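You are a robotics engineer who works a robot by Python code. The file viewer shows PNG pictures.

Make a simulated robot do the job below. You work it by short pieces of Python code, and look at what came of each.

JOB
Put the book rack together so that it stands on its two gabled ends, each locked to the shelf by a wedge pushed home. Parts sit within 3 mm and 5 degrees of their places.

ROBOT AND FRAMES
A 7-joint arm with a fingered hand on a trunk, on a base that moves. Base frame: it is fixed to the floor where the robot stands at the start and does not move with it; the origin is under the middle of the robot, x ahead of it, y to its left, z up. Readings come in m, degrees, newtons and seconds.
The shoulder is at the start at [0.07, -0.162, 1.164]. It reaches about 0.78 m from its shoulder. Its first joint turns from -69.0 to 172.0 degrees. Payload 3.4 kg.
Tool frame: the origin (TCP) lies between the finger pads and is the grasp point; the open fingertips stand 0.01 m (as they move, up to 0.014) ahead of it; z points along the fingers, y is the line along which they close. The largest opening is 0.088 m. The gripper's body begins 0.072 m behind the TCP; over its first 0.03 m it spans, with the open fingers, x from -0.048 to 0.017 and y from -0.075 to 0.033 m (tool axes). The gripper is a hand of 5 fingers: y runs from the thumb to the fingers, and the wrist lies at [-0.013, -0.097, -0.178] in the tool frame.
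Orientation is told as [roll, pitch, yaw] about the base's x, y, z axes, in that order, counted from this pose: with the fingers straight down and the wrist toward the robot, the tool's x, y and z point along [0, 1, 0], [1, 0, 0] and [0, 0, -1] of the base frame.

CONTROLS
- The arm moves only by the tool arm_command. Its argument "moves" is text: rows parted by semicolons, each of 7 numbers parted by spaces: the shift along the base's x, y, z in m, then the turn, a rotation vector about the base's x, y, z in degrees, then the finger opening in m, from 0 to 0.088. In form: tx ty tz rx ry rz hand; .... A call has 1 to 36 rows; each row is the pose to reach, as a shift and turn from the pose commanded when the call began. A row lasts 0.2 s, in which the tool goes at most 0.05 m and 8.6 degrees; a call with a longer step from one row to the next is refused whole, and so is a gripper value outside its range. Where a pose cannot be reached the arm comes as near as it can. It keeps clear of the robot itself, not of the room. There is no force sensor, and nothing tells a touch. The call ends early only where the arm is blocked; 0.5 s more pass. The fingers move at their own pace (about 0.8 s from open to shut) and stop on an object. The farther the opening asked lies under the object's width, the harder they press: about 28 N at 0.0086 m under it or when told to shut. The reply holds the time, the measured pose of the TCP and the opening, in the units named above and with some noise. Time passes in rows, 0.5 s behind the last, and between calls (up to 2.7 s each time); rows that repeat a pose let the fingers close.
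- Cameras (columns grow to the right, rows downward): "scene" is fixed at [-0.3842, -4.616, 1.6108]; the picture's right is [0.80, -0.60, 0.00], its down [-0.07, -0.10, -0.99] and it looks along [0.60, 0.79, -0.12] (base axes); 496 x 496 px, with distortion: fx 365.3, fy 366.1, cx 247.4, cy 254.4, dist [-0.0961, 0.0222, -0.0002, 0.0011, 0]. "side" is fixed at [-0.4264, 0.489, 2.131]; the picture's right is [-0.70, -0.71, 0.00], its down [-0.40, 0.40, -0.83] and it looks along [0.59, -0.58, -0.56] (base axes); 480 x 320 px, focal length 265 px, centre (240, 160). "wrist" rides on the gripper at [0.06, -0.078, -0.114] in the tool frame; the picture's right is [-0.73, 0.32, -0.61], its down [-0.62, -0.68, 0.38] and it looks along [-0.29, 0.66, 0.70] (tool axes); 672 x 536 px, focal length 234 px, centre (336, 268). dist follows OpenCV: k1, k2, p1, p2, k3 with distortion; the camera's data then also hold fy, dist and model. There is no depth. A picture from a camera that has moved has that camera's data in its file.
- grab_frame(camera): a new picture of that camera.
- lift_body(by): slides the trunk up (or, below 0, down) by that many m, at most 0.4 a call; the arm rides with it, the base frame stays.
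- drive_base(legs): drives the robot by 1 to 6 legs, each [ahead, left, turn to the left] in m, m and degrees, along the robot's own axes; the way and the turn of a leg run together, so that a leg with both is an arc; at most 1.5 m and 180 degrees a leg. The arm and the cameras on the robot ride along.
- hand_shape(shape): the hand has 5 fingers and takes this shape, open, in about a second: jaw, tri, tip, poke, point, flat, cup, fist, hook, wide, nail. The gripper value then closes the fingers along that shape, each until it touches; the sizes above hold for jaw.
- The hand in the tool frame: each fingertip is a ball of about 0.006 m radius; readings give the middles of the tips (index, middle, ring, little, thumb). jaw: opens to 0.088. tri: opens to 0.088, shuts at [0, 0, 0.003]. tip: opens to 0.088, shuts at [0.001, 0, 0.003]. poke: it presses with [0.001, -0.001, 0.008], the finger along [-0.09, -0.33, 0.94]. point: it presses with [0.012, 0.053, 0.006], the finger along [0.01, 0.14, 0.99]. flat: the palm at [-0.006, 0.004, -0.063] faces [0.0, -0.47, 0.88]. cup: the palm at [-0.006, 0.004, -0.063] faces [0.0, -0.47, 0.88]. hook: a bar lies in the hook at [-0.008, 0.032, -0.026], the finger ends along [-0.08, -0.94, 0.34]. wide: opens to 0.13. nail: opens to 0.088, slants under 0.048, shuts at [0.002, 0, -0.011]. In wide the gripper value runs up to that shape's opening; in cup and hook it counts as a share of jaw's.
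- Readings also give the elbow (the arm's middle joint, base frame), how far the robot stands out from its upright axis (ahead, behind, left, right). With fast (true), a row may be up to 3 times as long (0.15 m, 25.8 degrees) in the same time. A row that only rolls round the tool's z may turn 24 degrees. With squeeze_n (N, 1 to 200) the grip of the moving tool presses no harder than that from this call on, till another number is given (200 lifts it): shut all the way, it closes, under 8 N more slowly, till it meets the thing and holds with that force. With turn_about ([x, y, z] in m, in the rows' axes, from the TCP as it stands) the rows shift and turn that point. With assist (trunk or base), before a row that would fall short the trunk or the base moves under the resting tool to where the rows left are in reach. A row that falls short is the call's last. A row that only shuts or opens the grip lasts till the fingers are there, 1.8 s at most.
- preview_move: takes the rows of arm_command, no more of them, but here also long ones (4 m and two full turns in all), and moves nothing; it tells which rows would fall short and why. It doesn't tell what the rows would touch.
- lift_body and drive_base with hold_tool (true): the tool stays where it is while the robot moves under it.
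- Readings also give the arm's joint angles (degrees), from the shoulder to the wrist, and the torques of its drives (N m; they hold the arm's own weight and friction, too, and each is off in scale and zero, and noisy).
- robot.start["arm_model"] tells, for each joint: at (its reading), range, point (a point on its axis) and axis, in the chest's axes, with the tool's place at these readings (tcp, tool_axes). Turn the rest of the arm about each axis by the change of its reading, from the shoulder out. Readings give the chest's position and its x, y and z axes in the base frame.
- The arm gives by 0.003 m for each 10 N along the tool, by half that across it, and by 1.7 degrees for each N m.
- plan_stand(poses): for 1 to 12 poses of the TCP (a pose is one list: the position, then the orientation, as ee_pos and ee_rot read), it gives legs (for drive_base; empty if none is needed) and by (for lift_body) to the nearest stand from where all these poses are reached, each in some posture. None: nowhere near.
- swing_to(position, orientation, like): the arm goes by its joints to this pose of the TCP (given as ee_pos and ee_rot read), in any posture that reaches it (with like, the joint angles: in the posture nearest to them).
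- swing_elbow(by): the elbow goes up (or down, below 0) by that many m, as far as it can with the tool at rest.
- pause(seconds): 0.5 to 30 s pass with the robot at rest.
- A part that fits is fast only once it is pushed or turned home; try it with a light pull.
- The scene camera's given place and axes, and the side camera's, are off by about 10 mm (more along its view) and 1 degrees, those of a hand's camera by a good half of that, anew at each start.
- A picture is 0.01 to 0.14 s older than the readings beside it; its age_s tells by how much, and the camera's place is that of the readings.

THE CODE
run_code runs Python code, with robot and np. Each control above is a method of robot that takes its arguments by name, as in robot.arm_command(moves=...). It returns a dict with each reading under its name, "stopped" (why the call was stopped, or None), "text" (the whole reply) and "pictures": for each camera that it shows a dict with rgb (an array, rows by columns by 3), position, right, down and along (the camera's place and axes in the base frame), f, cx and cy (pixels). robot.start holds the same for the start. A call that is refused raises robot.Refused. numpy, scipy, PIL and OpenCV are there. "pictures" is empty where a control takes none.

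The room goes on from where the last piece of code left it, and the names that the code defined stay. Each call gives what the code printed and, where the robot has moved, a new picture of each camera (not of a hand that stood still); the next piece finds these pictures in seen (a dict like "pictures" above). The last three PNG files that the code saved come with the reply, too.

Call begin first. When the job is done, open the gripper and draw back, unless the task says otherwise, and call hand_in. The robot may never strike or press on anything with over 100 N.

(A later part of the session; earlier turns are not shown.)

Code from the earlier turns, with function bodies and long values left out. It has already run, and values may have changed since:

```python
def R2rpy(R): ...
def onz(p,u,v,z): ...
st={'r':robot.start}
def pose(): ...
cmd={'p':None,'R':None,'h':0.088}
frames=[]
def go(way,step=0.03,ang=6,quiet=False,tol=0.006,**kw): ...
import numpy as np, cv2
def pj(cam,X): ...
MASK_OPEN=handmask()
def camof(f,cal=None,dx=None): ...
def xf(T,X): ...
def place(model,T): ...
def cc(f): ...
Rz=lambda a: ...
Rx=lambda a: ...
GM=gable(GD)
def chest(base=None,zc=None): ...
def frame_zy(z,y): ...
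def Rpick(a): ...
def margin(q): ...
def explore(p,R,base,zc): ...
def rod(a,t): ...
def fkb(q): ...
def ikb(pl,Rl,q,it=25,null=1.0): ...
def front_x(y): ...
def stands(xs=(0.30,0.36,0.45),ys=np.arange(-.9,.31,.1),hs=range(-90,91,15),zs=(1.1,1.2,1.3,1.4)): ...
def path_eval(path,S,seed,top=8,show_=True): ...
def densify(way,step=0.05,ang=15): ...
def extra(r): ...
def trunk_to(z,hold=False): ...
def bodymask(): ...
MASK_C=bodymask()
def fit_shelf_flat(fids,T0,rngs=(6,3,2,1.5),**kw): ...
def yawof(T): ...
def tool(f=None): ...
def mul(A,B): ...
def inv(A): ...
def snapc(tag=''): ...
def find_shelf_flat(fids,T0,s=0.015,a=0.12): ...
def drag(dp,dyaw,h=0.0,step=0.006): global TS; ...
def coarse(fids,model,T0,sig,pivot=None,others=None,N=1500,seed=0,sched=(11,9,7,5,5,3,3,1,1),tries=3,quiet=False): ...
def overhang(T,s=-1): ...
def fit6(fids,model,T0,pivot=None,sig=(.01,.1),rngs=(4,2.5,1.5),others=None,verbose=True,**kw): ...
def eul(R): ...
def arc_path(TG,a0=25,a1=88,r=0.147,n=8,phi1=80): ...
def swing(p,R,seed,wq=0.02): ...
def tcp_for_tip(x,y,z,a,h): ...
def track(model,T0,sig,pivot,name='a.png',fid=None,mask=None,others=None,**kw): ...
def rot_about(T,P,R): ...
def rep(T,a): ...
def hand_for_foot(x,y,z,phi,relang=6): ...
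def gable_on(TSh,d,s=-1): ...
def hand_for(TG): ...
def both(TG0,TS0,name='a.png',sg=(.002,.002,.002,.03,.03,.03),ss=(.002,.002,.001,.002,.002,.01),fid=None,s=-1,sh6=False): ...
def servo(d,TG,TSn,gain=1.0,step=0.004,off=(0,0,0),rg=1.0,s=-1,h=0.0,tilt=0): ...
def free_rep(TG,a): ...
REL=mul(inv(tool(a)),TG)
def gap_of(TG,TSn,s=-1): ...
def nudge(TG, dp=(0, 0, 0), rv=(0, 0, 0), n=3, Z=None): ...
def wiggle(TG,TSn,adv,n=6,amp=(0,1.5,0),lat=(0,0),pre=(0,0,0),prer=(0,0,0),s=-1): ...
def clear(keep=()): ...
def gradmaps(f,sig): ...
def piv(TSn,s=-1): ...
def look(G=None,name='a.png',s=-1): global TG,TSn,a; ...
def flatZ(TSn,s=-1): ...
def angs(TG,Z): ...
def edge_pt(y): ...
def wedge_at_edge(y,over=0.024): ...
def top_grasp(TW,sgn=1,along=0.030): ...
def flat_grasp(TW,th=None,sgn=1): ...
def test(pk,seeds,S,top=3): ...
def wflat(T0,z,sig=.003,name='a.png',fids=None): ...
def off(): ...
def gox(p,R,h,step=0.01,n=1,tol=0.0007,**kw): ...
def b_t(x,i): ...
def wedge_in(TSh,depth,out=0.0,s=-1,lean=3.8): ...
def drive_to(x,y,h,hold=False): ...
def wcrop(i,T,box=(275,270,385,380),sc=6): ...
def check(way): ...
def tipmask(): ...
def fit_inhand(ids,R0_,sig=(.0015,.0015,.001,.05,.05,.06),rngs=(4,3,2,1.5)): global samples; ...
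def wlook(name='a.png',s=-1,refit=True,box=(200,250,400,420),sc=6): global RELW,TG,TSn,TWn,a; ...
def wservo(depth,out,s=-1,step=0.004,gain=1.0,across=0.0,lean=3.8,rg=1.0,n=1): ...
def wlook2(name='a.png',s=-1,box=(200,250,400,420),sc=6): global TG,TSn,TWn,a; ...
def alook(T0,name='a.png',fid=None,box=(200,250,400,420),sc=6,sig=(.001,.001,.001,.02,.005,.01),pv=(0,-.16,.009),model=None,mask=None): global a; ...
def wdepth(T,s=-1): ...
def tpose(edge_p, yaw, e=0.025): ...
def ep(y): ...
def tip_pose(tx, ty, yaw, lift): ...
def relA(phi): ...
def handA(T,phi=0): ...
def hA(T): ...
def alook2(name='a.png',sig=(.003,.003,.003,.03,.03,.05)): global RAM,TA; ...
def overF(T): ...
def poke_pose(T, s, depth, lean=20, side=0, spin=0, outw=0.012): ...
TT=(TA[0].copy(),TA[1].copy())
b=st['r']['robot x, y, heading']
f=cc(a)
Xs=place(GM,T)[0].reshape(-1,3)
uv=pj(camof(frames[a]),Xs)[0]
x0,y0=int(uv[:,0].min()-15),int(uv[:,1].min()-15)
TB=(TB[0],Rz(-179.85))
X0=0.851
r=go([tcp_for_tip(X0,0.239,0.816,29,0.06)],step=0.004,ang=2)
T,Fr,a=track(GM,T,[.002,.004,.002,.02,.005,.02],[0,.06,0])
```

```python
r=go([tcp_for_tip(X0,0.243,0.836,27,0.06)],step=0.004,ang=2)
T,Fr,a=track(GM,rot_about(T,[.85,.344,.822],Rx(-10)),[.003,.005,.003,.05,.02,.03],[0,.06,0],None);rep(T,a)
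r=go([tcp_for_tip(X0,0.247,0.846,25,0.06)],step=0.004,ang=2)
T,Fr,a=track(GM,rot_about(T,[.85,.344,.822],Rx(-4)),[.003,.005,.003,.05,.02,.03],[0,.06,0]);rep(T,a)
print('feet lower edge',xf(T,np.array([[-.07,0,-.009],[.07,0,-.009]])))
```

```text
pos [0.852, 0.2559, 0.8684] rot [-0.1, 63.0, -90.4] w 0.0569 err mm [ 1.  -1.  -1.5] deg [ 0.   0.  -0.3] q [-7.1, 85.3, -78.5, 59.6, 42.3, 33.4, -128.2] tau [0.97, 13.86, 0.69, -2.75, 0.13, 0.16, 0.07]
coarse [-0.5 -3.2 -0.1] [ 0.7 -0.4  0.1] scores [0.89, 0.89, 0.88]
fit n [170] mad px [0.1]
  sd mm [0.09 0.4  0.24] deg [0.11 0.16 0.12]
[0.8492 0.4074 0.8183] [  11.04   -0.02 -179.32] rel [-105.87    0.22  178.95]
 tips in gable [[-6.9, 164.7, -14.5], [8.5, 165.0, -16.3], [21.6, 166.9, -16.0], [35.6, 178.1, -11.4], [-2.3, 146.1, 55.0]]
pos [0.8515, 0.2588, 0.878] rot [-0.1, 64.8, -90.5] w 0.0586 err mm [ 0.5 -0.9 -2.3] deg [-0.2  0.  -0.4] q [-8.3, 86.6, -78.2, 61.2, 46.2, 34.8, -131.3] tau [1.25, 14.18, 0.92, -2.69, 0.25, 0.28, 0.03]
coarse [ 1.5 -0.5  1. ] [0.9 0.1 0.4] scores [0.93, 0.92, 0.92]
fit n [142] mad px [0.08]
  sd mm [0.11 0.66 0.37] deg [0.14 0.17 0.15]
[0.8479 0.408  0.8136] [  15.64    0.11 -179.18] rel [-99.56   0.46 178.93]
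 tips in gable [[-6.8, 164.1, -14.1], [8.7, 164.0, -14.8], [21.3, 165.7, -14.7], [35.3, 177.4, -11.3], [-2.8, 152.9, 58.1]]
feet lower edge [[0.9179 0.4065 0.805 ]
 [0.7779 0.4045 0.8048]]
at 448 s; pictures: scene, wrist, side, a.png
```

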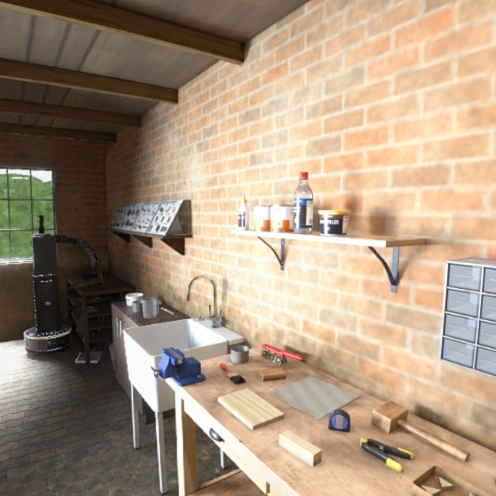

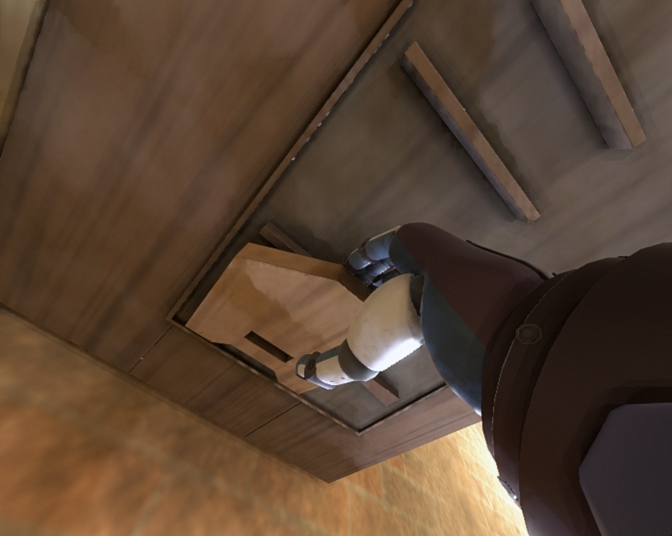

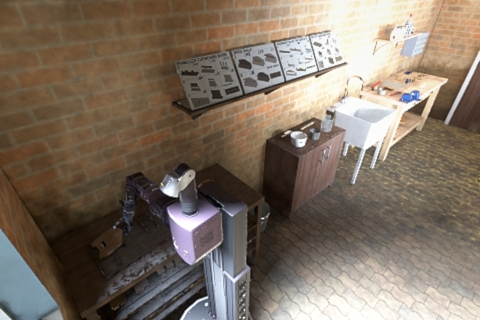

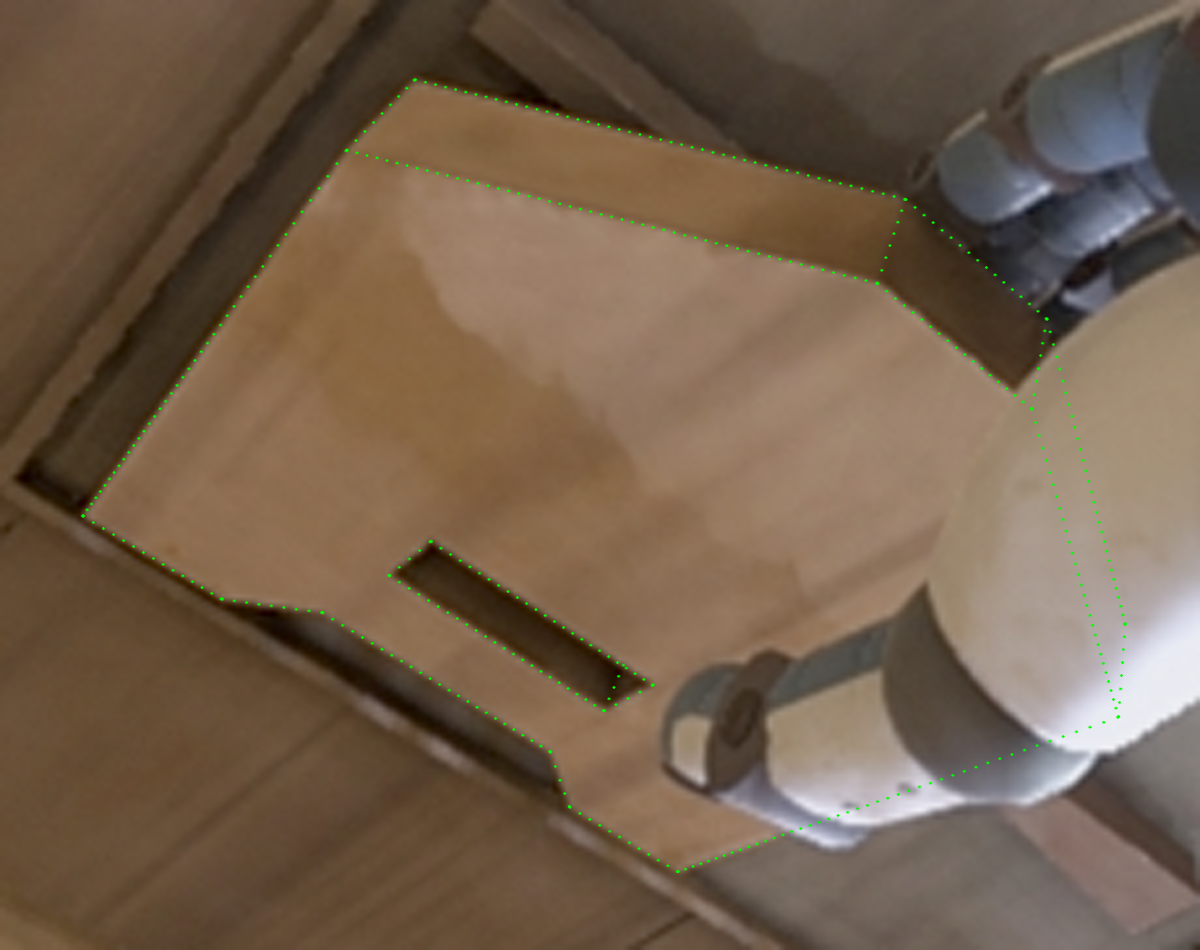

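```python
way=[tcp_for_tip(X0-0.001,0.247+0.002*k,0.846+0.0003*k,25-5*k/6,0.06-0.005*k)+(2,) for k in range(1,7)]
r=go(way,step=0.004,ang=2)
T,Fr,a=track(GM,T,[.003,.008,.002,.04,.03,.03],[0,.0,0],None);rep(T,a)
r=go([(cmd['p']+[0,0.012,0],Rpick(20),0.030)],step=0.002,ang=1)
T,Fr,a=track(GM,(T[0]+[0,.006,0],T[1]),[.003,.008,.002,.04,.03,.03],[0,.0,0]);rep(T,a);print(r['fingertips'])
print('feet lower edge',xf(T,np.array([[-.07,0,-.009],[.07,0,-.009]])))
```

```text
pos [0.8501, 0.2621, 0.8679] rot [-0.5, 70.0, -90.6] w 0.0286 err mm [ 0.1 -1.4 -1.1] deg [ 0.   0.2 -0.1] q [-9.7, 81.8, -77.0, 55.3, 50.8, 39.9, -135.6] tau [0.86, 14.99, 1.0, -2.44, 0.38, 0.34, -0.02]
coarse [-0.1 -8.8  3.6] [ 1.3 -0.5 -0.2] scores [0.92, 0.9, 0.91]
fit n [155] mad px [0.09]
  sd mm [0.24 0.44 0.16] deg [0.08 0.13 0.15]
[0.8484 0.4176 0.815 ] [  16.61    0.14 -179.93] rel [-93.39   0.36 179.91]
 tips in gable [[-7.0, 160.4, -14.0], [7.6, 160.8, -14.9], [21.1, 164.5, -14.2], [34.5, 174.7, -15.6], [-2.1, 158.9, 26.4]]
pos [0.8516, 0.2752, 0.8667] rot [-0.5, 69.9, -90.5] w 0.0296 err mm [ 1.6 -0.3 -2.3] deg [-0.1  0.2 -0. ] q [-7.8, 81.7, -76.6, 55.2, 48.0, 38.2, -133.6] tau [1.31, 14.8, 1.24, -2.36, 0.35, 0.31, -0.04]
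coarse [-0.6 -4.5  0.8] [-0.  -0.1  0.3] scores [0.88, 0.89, 0.88]
fit n [154] mad px [0.07]
  sd mm [0.23 0.4  0.16] deg [0.08 0.12 0.14]
[0.8493 0.4289 0.8143] [  16.57    0.09 -179.91] rel [-93.5    0.29 179.93]
 tips in gable [[-7.2, 161.1, -14.7], [7.6, 160.8, -14.0], [20.8, 163.9, -14.0], [34.3, 174.1, -15.4], [-2.7, 159.8, 27.0]]
[[0.005, 0.0211, 0.0028], [-0.0098, 0.0205, 0.0031], [-0.023, 0.0207, 0.0], [-0.0364, 0.0228, -0.0101], [0.0003, -0.0205, 0.0016]]
feet lower edge [[0.9193 0.4265 0.8058]
 [0.7793 0.4262 0.8056]]
at 453 s; pictures: scene, wrist, side, a.png
```

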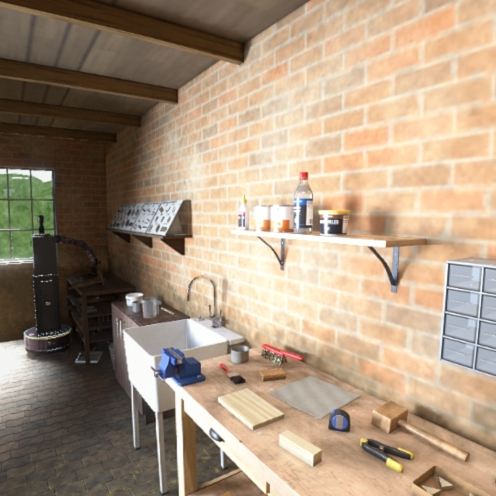

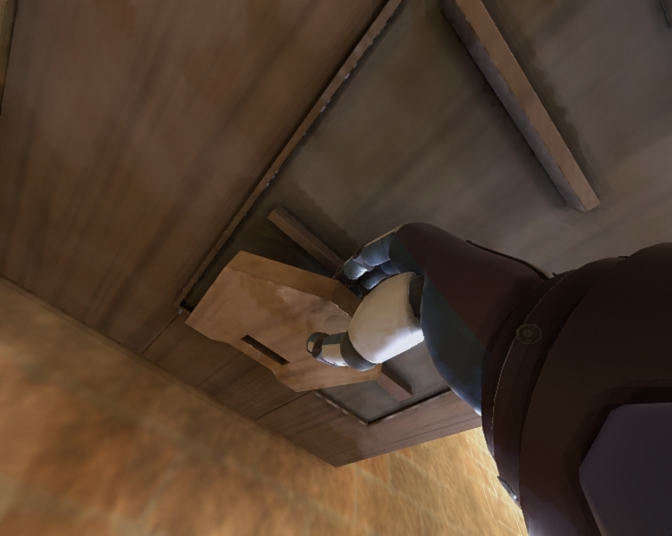

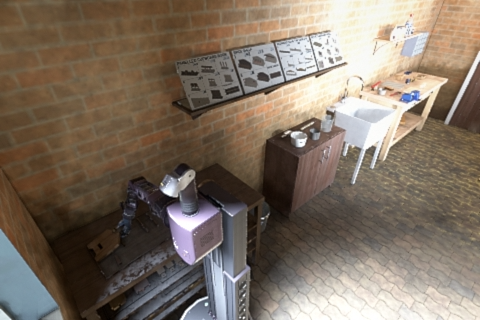

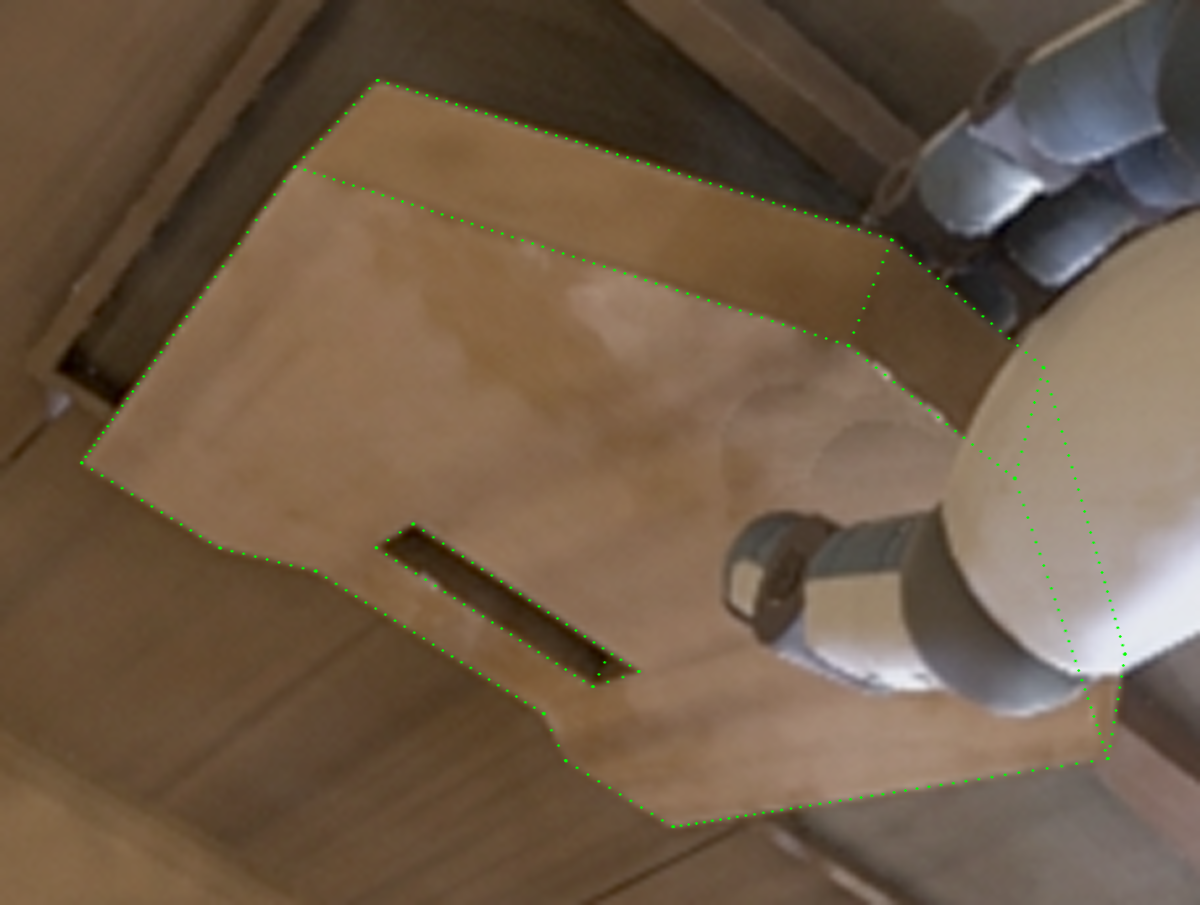

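```python
r=go([(cmd['p']-T[1][:,1]*0.014+[0,0,0.0005],Rpick(20),0.030)],step=0.002,ang=1)
T,Fr,a=track(GM,T,[.002,.004,.002,.03,.02,.02],[0,.0,0],None);rep(T,a);print('feet lower edge',xf(T,np.array([[-.07,0,-.009],[.07,0,-.009]])))
r=go([(cmd['p']-T[1][:,1]*0.014+[-0.001,0,0.001],Rpick(20),0.030)],step=0.002,ang=1)
T,Fr,a=track(GM,T,[.002,.004,.002,.03,.02,.02],[0,.0,0]);rep(T,a);print('feet lower edge',xf(T,np.array([[-.07,0,-.009],[.07,0,-.009]])))
```

```text
pos [0.8497, 0.2894, 0.8639] rot [-0.5, 69.9, -90.6] w 0.0289 err mm [-0.3  0.4 -1.6] deg [-0.1  0.2 -0.1] q [-4.9, 80.6, -76.5, 53.7, 43.8, 36.7, -130.2] tau [1.67, 14.06, 1.33, -2.87, 0.36, 0.46, 0.05]
coarse [ 0.8 -0.9  0. ] [0.2 0.1 0.1] scores [0.87, 0.9, 0.89]
fit n [163] mad px [0.07]
  sd mm [0.22 0.28 0.14] deg [0.08 0.1  0.13]
[0.8486 0.4303 0.8136] [  16.85    0.02 -179.81] rel [-93.21   0.33 179.84]
 tips in gable [[-7.0, 147.8, -13.6], [7.1, 148.1, -14.7], [20.8, 151.1, -15.2], [34.3, 161.3, -15.6], [-2.7, 147.3, 26.8]]
feet lower edge [[0.9186 0.428  0.8051]
 [0.7786 0.4275 0.805 ]]
pos [0.8509, 0.3015, 0.8607] rot [-0.5, 69.9, -90.6] w 0.03 err mm [ 2.  -0.9 -1.8] deg [-0.1  0.2 -0.1] q [-2.3, 79.9, -76.4, 53.1, 40.2, 35.1, -127.5] tau [1.74, 14.39, 1.4, -2.76, 0.4, 0.35, 0.02]
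coarse [-0.7 -0.4  0. ] [ 0.1 -0.1  0.4] scores [0.9, 0.89, 0.94]
fit n [157] mad px [0.07]
  sd mm [0.2  0.28 0.14] deg [0.09 0.11 0.12]
[0.8499 0.4303 0.8138] [  17.26    0.08 -179.86] rel [-92.81   0.33 179.82]
 tips in gable [[-6.4, 134.9, -14.4], [8.5, 135.5, -14.6], [22.3, 137.0, -15.3], [35.7, 147.8, -15.3], [-1.3, 134.1, 27.1]]
feet lower edge [[0.9199 0.4278 0.8053]
 [0.7799 0.4274 0.8051]]
at 457 s; pictures: scene, wrist, side, a.png
```

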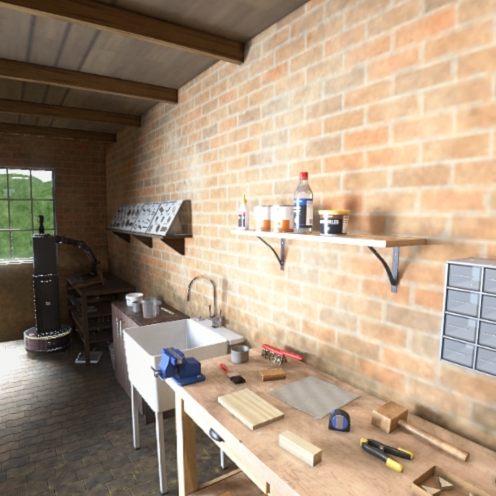

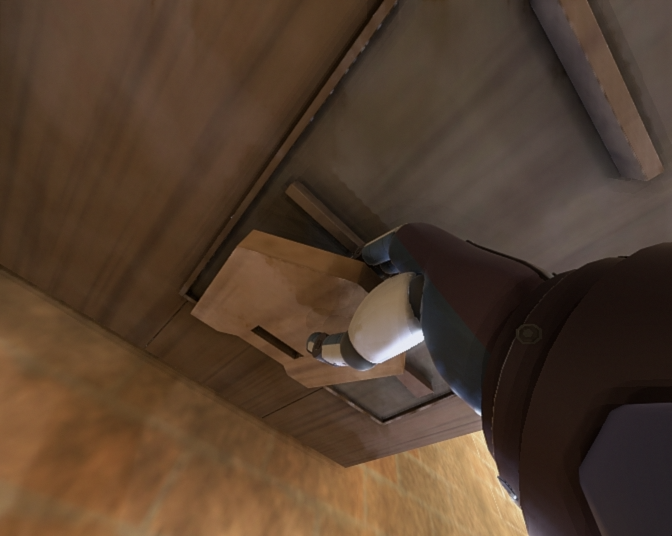

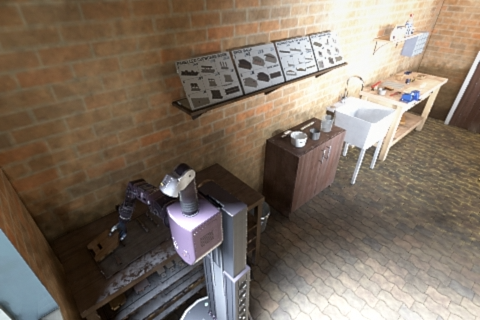

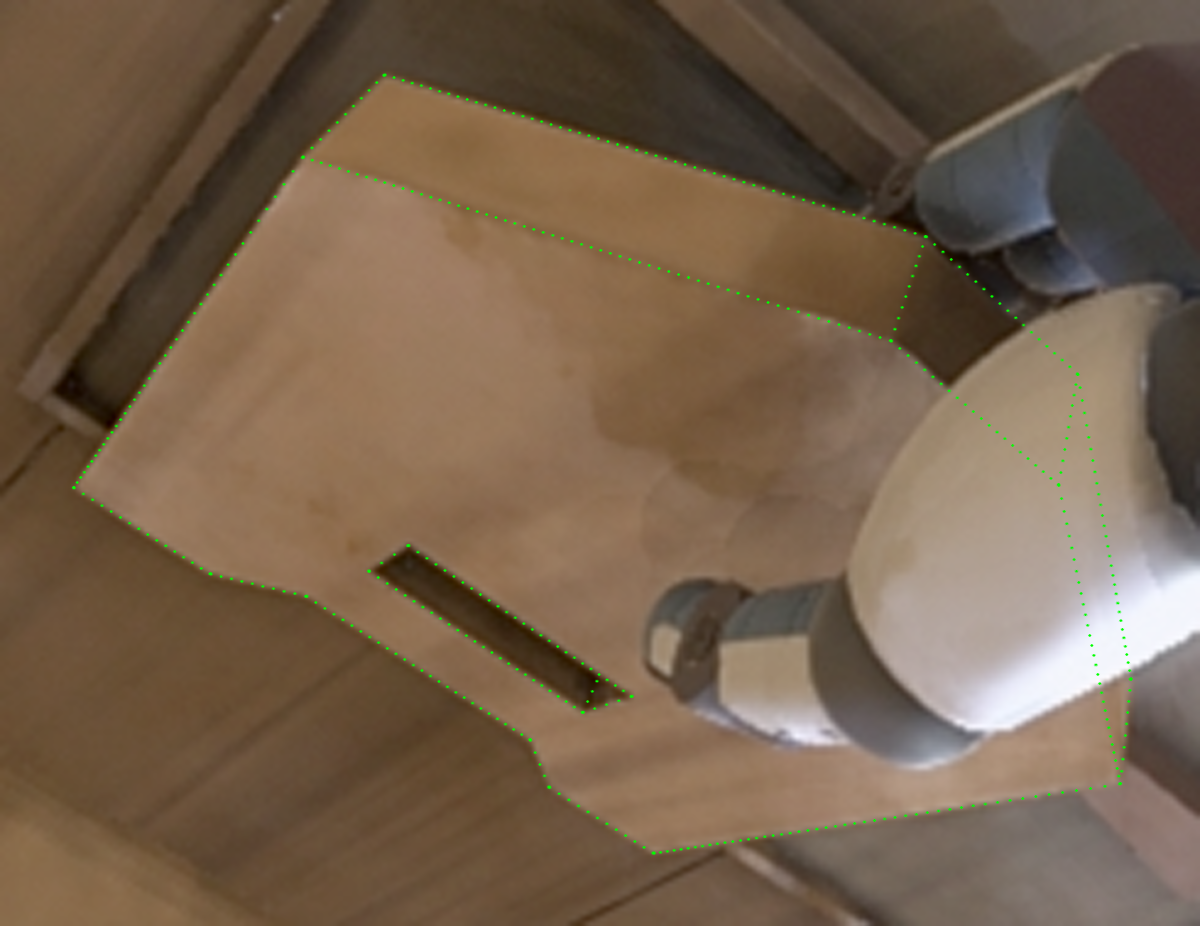

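```python
r=go([(cmd['p']-T[1][:,2]*0.003,Rpick(19),0.030,1),(cmd['p']-T[1][:,2]*0.003,Rpick(19),0.0,4)],step=0.003)
T,Fr,a=track(GM,T,[.003,.004,.003,.04,.05,.03],[0,.0,0]);rep(T,a);print(r['fingertips'])
print('feet lower edge',xf(T,np.array([[-.07,0,-.009],[.07,0,-.009]])))
REL_A=REL;REL=mul(inv(tool(a)),T);print(REL[0],eul(REL[1]),hand_for_foot(.849,.426,.807,18,0.5)[0],cmd['p'])
```

```text
pos [0.852, 0.3016, 0.8581] rot [0.0, 70.9, -90.1] w 0.017 err mm [ 3.1  0.1 -1.5] deg [-0.1  0.  -0.1] q [-2.9, 78.5, -76.0, 51.0, 41.1, 36.4, -128.4] tau [0.69, 13.86, 1.56, -2.71, 0.42, 0.33, 0.06]
coarse [-1.9  1.8  9.7] [-5.5 -7.4 -0.5] scores [0.67, 0.6, 0.84]
fit n [181] mad px [0.07]
  sd mm [0.17 0.18 0.12] deg [0.08 0.1  0.11]
[0.8513 0.4318 0.8245] [ 11.45  -7.39 178.11] rel [ -97.79   -7.57 -179.63]
 tips in gable [[-6.7, 134.6, -11.6], [6.3, 133.6, -13.0], [19.8, 137.8, -13.6], [34.0, 147.1, -12.9], [-1.2, 132.8, 11.2]]
[[0.0039, 0.0195, 0.0027], [-0.0092, 0.019, 0.0038], [-0.0227, 0.0184, -0.0005], [-0.0367, 0.0171, -0.0099], [0.0014, -0.0038, 0.0014]]
feet lower edge [[0.9195 0.4277 0.8067]
 [0.7807 0.4323 0.8247]]
[-0.0004 -0.0109  0.1345] [ -97.72    0.66 -172.45] [0.8506 0.2967 0.8481] [0.8489 0.3015 0.8596]
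at 460 s; pictures: scene, wrist, side, a.png
```

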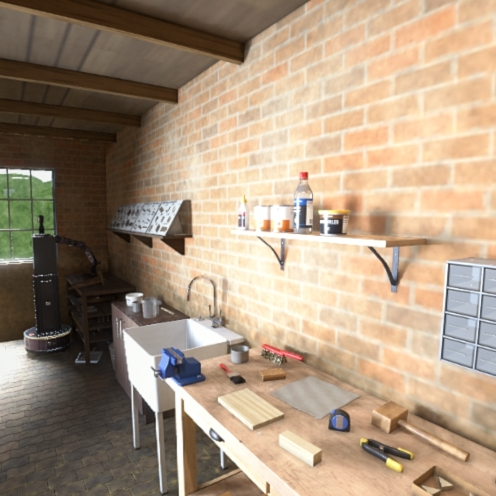

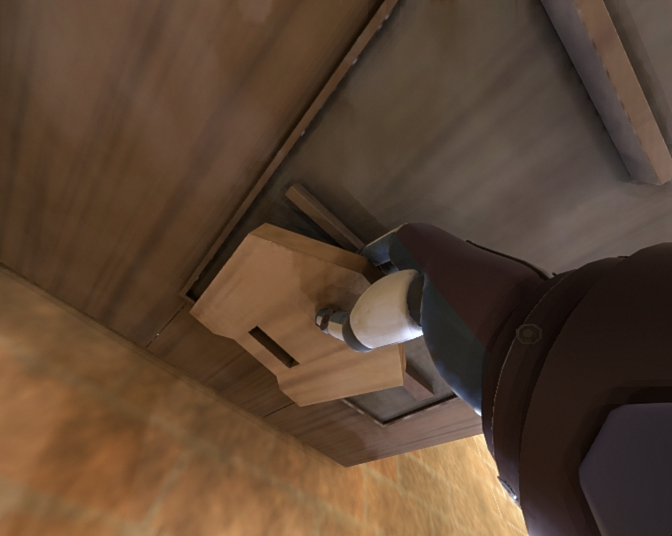

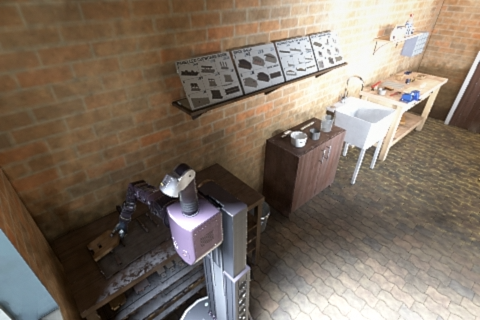

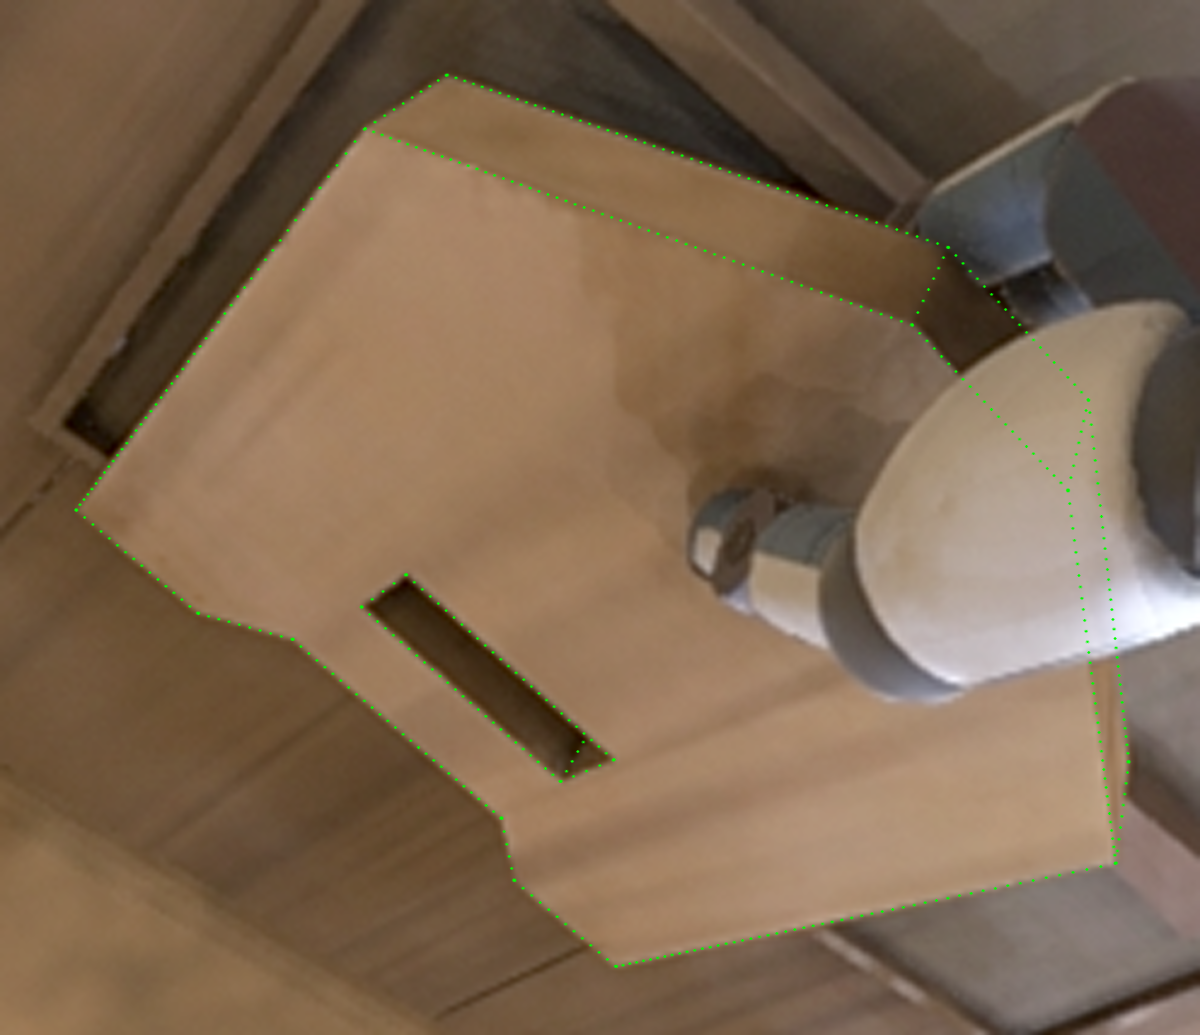

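```python
r=go([hand_for_foot(.849,.420,.813,19),hand_for_foot(.847,.395,.810,33)],step=0.006,ang=2)
T,Fr,a=track(GM,mul(pose(),REL),[.003,.003,.003,.05,.05,.04],[0,.134,0],None);rep(T,a);REL=mul(inv(tool(a)),T)
print('feet lower edge',xf(T,np.array([[-.07,0,-.009],[.07,0,-.009]])))
r=go([hand_for_foot(.844,.375,.811,50)],step=0.006,ang=2)
T,Fr,a=track(GM,mul(pose(),REL),[.003,.003,.003,.05,.05,.04],[0,.134,0]);rep(T,a);REL=mul(inv(tool(a)),T);print(r['fingertips'])
print('feet lower edge',xf(T,np.array([[-.07,0,-.009],[.07,0,-.009]])))
```

```text
pos [0.8496, 0.2874, 0.8935] rot [0.2, 50.8, -90.1] w 0.0161 err mm [ 1.  -0.9 -0.3] deg [-0.2 -0.1 -0.3] q [8.8, 91.8, -79.5, 67.8, -13.5, 24.3, -77.6] tau [1.07, 13.86, 1.16, -2.58, 0.2, 0.1, 0.08]
coarse [ 0.3 -0.8  1.2] [0.5 5.  1.7] scores [0.9, 0.92, 0.9]
fit n [176] mad px [0.08]
  sd mm [0.13 0.21 0.19] deg [0.08 0.1  0.11]
[0.8462 0.3994 0.817 ] [ 31.67  -2.5  179.2 ] rel [-97.53  -2.56 179.11]
 tips in gable [[-8.0, 134.8, -12.8], [6.9, 134.7, -12.0], [20.5, 137.9, -12.9], [34.3, 147.7, -12.4], [-0.7, 132.3, 12.1]]
feet lower edge [[0.9157 0.3937 0.8063]
 [0.7759 0.3957 0.8124]]
pos [0.8481, 0.2956, 0.9214] rot [0.0, 33.9, -90.4] w 0.0153 err mm [-0.1 -1.  -1. ] deg [-0.1  0.  -0.4] q [10.7, 93.2, -64.8, 69.1, -62.6, 45.0, -34.6] tau [1.95, 14.54, 2.24, -1.75, -0.03, 0.16, 0.11]
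coarse [-0.1 -0.5 -0. ] [0.5 0.2 0.3] scores [0.94, 0.94, 0.93]
fit n [171] mad px [0.09]
  sd mm [0.14 0.2  0.18] deg [0.08 0.1  0.12]
[0.8452 0.3799 0.8147] [ 49.34  -2.38 178.18] rel [-96.71  -2.64 179.21]
 tips in gable [[-9.2, 134.4, -11.9], [7.3, 134.3, -12.7], [19.8, 137.9, -13.1], [34.4, 148.0, -11.4], [-1.3, 132.5, 12.0]]
[[0.0063, 0.018, 0.0033], [-0.0102, 0.0181, 0.0032], [-0.0227, 0.0184, -0.0005], [-0.037, 0.0172, -0.0111], [-0.0005, -0.0062, 0.0023]]
feet lower edge [[0.9146 0.3709 0.8059]
 [0.7748 0.3753 0.8118]]
at 465 s; pictures: scene, wrist, side, a.png
```

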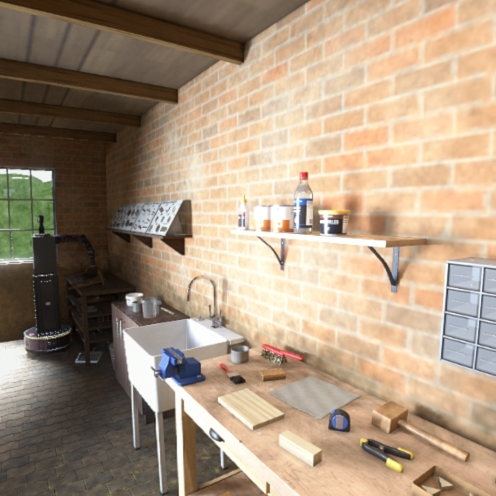

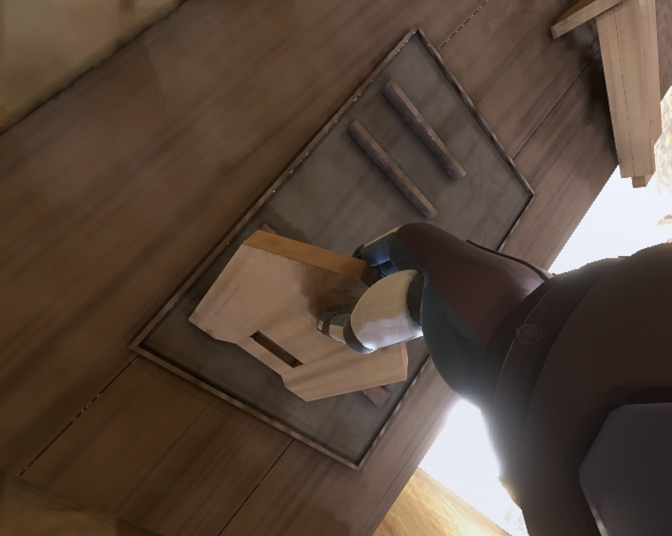

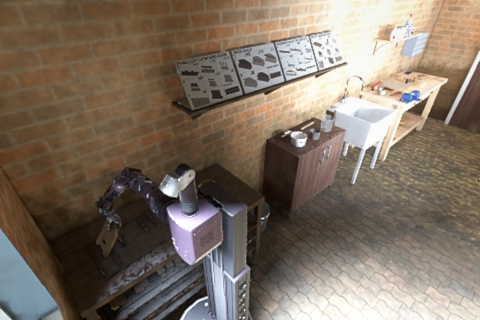

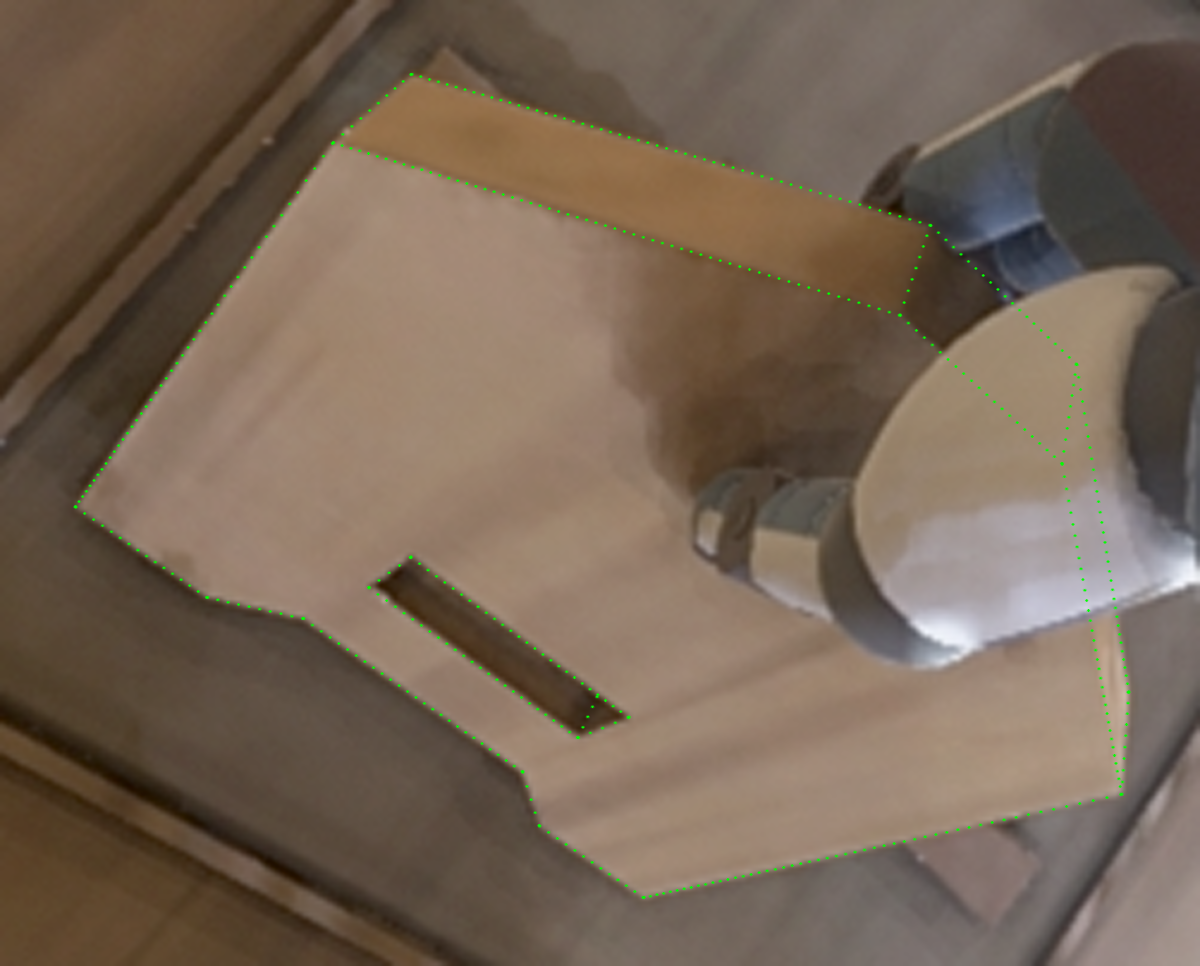

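```python
r=go([hand_for_foot(.840,.372,.850,58)],step=0.008,ang=2)
T,Fr,a=track(GM,mul(pose(),REL),[.003,.003,.003,.08,.05,.04],[0,.134,0],None);rep(T,a);REL=mul(inv(tool(a)),T)
r=go([hand_for_foot(.79,.275,.86,75),hand_for_foot(.70,.135,.86,88)],step=0.015,ang=2.5)
T,Fr,a=track(GM,mul(pose(),REL),[.003,.003,.003,.05,.05,.04],[0,.134,0]);rep(T,a);REL=mul(inv(tool(a)),T);print(r['fingertips'],r['elbow'],REL[0],eul(REL[1]))
```

```text
pos [0.8464, 0.3105, 0.9715] rot [-0.1, 25.9, -90.3] w 0.015 err mm [ 1.8 -0.8 -0.5] deg [-0.1  0.1 -0.3] q [14.5, 95.1, -55.4, 71.1, -74.9, 63.8, -25.9] tau [3.35, 14.32, 3.91, -2.01, 0.0, 0.02, 0.02]
coarse [ 0.3 -0.4  0. ] [ 5.7 -1.8 -1.5] scores [0.83, 0.82, 0.8]
fit n [165] mad px [0.11]
  sd mm [0.15 0.22 0.19] deg [0.09 0.1  0.14]
[0.8437 0.3672 0.8474] [ 63.14  -2.39 175.6 ] rel [-91.08  -4.74 179.83]
 tips in gable [[-9.4, 133.5, -11.9], [7.1, 133.6, -13.4], [20.4, 136.8, -13.1], [32.9, 146.7, -13.1], [-0.9, 134.1, 12.7]]
pos [0.7032, 0.154, 0.9941] rot [0.2, -4.3, -89.9] w 0.0152 err mm [-0.  -2.3 -1.4] deg [-0.3 -0.2  0.1] q [-5.3, 112.4, -57.6, 115.3, -81.5, 65.2, 6.8] tau [2.24, 11.83, 1.97, -0.54, 0.18, 0.9, 0.02]
coarse [-0.7 -0.   0.5] [-0.2 -0.4  0.5] scores [0.88, 0.86, 0.9]
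fit n [166] mad px [0.14]
  sd mm [0.16 0.23 0.19] deg [0.09 0.1  0.14]
[0.7006 0.1423 0.8583] [ 92.69  -0.34 174.95] rel [-91.55  -5.09 179.23]
 tips in gable [[-9.2, 134.0, -12.0], [6.0, 134.5, -12.6], [20.3, 137.0, -12.7], [32.6, 148.0, -13.7], [-1.4, 134.4, 12.6]]
[[0.0063, 0.018, 0.0033], [-0.0089, 0.0172, 0.0026], [-0.0231, 0.0161, -0.0002], [-0.0353, 0.0164, -0.0113], [0.0007, -0.0072, 0.0021]] [0.686, 0.1538, 1.4059] [-0.0036  0.0014  0.1367] [ -91.54    0.91 -174.93]
at 471 s; pictures: scene, wrist, side, a.png
```

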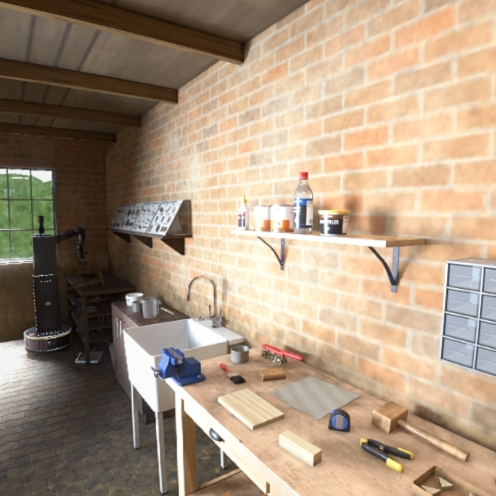

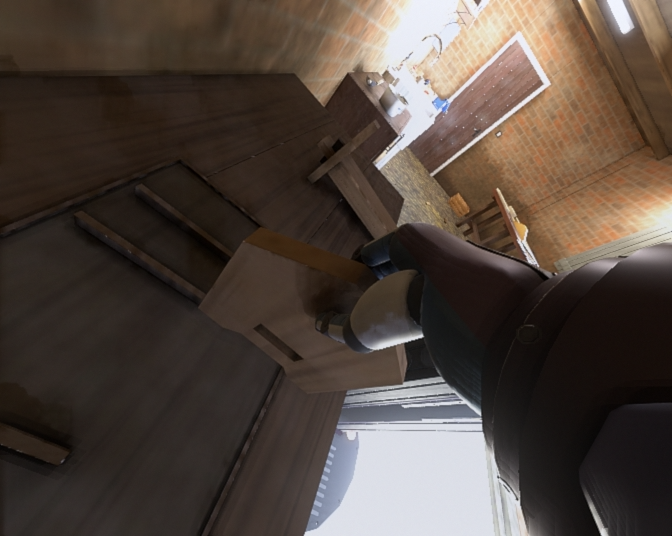

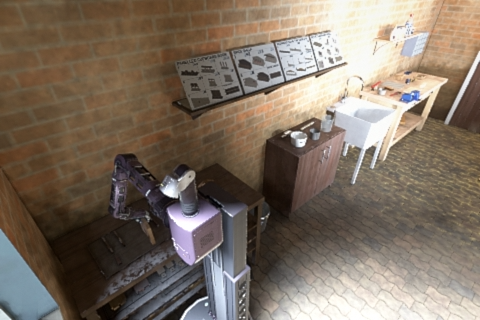

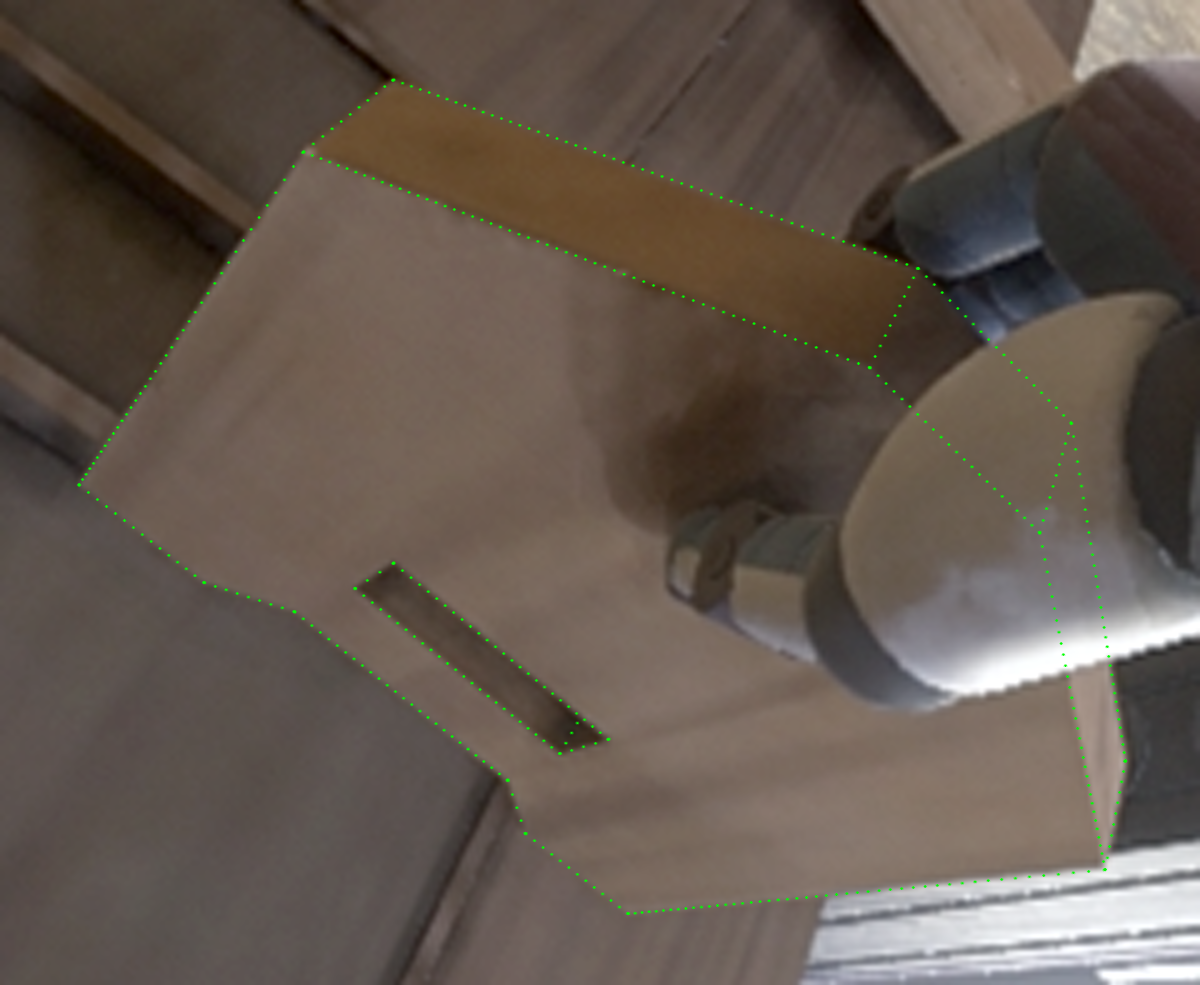

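```python
Hs=[hand_for(gable_on(TT,d,1)) for d in (0.09,0.0)];print(Hs[0][0],Hs[1][0],R2rpy(Hs[1][1]))
pk=densify([(Hs[0][0]+[0,0,.06],Hs[0][1])]+Hs+[(Hs[1][0]+[-0.01,0,.07],Hs[1][1])],step=0.03)
S=stands(xs=(0.32,0.38,0.44,0.5,0.56),ys=np.arange(-.7,.21,.05),hs=range(15,91,15),zs=(1.35,1.4,1.45,1.5));S=S[np.hypot(S[:,0]-.414,S[:,1]+.502)>0.31]
sc,Qs=path_eval(pk,S,[0,80,-85,90,-90,30,50],show_=False)
sc2=np.minimum(sc,np.abs(Qs[:,:,5]).min(0)+8)
for j in np.argsort(-sc2)[:8]: print(np.round(S[j],2),round(sc[j]),round(sc2[j]),np.round(Qs[0,j]),np.round(Qs[2,j]),np.round(Qs[5,j]))
print(st['r']['stands out'])
```

```text
[ 0.3661 -0.324   0.8702] [ 0.4548 -0.3278  0.8849] [   1.9128    7.6914 -177.2902]
[ 0.12 -0.35 60.    1.5 ] 42 41 [  16.   57.  -86.   99. -110.   38.   94.] [  16.   48.  -89.   82. -100.   33.   80.] [ 20.  54. -86.  74. -80.  39.  58.]
[ 0.13 -0.2  45.    1.5 ] 40 40 [  10.   63.  -88.  100. -112.   37.   78.] [  10.   53.  -90.   83. -103.   33.   65.] [ 16.  57. -88.  75. -83.  40.  45.]
[ 0.12 -0.4  60.    1.5 ] 39 39 [  24.   52.  -89.   96. -106.   41.   94.] [ 22.  43. -91.  78. -96.  36.  81.] [ 26.  49. -89.  70. -79.  42.  60.]
[ 0.07 -0.15 90.    1.4 ] 38 38 [ -28.   74. -103.  100. -102.  -34.   85.] [ -24.   66. -102.   86. -108.  -32.   96.] [ -23.   69. -107.   73. -126.  -43.  118.]
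[ 0.2 -0.1 30.   1.5] 38 38 [   6.   65.  -90.  101. -121.   39.   71.] [   6.   55.  -92.   84. -113.   34.   60.] [ 16.  58. -91.  79. -95.  41.  43.]
[ 0.06 -0.4  75.    1.5 ] 38 38 [ 11.  65. -80.  91. -84.  30.  75.] [  9.  54. -79.  73. -73.  31.  59.] [ 10.  57. -74.  59. -57.  43.  38.]
[ 0.06 -0.4  75.    1.45] 40 38 [ 12.  73. -79. 104. -90.  31.  84.] [ 11.  63. -80.  89. -82.  30.  73.] [ 11.  68. -75.  76. -62.  40.  48.]
[ 0.06 -0.3  60.    1.5 ] 37 37 [ 12.  65. -83.  94. -94.  34.  72.] [ 11.  54. -84.  76. -84.  33.  58.] [ 15.  57. -81.  63. -67.  44.  38.]
[0.261, 0.261, 0.261, 0.551]
at 471 s; pictures: none, as the robot has not moved
```

```python
trunk_to(1.5)
drive_to(0.13,-0.02,90)
b=st['r']['robot x, y, heading'];drive_to(b[0],b[1],45)
drive_to(0.125,-0.2,45)
T,Fr,a=track(GM,mul(pose(),REL),[.002,.002,.002,.03,.03,.03],[0,.134,0],None);rep(T,a);REL=mul(inv(tool(a)),T)
H1=hand_for(gable_on(TT,0.09,1))
way=[(np.array([0.42,-0.36,1.10]),H1[1],0),(H1[0]+[0,0,.13],H1[1],0),(H1[0],H1[1],0),hand_for(gable_on(TT,0.0,1))+(0,)]
check(way)
```

```text
t 473.4 pos [0.7052, 0.1542, 1.1367] rot [0.2, -4.3, -89.9] w 0.0152 stopped None 
  q [-7.0, 112.7, -56.8, 115.1, -81.2, 64.4, 6.6] tau [2.7, 12.64, 1.25, 0.04, 0.21, 0.81, 0.08] elbow [0.6835, 0.1552, 1.5488] base [0.2267, 0.0607, 89.7]
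NOTE ['out of reach, approached as far as the arm can: row 1']
t 475.3 pos [0.6085, 0.0731, 1.1373] rot [0.2, -4.3, -89.9] w 0.0152 stopped None 
  q [-6.9, 112.8, -56.8, 115.2, -81.0, 64.4, 6.5] tau [2.23, 11.74, 1.32, -0.49, 0.18, 0.84, 0.04] elbow [0.589, 0.0757, 1.5476] base [0.1347, -0.0189, 89.6]
t 477.9 pos [0.5366, -0.2852, 1.1374] rot [0.2, -4.2, -134.5] w 0.0151 stopped None 
  q [-6.9, 112.8, -56.7, 115.3, -81.0, 64.4, 6.6] tau [1.91, 11.68, 1.56, -0.57, 0.1, 0.86, 0.05] elbow [0.5231, -0.269, 1.5472] base [0.133, -0.0165, 45.0]
t 480.1 pos [0.5301, -0.4693, 1.1375] rot [0.2, -4.2, -134.4] w 0.0147 stopped None 
  q [-6.9, 112.8, -56.7, 115.4, -81.1, 64.4, 6.7] tau [2.39, 12.54, 1.74, -0.14, 0.07, 0.81, 0.09] elbow [0.5209, -0.4519, 1.5484] base [0.1269, -0.2048, 45.1]
coarse [ 0.2 -0.5 -0.6] [ 0.  -1.2  0.2] scores [0.89, 0.9, 0.89]
fit n [165] mad px [0.16]
  sd mm [0.16 0.24 0.18] deg [0.09 0.11 0.17]
[ 0.519  -0.4754  1.0006] [ 92.59  -0.46 129.36] rel [-91.62  -6.26 179.08]
 tips in gable [[-9.5, 134.7, -11.3], [6.2, 134.7, -12.4], [20.3, 137.8, -12.8], [32.0, 147.5, -11.6], [-1.1, 135.1, 13.1]]
[ 0.13 -0.2  45.1   1.45] margin 8 elbow z 1.28 [-24. 118. -48. 114. -74.  55.   3.] [ 13.  65. -80.  88. -92.  46.  54.]
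[[ -24.  118.  -48.  114.  -74.   55.    3.]
 [ -20.  114.  -50.  125.  -75.   47.   30.]
 [ -16.  108.  -53.  136.  -91.   36.   67.]
 [ -14.   87.  -55.  132. -110.   48.   82.]
 [  -5.   73.  -65.  118. -117.   49.   82.]
 [   2.   60.  -76.   97. -112.   42.   72.]
 [  13.   65.  -80.   88.  -92.   46.   54.]]
every row is in reach
at 480 s; pictures: scene, wrist, side
```

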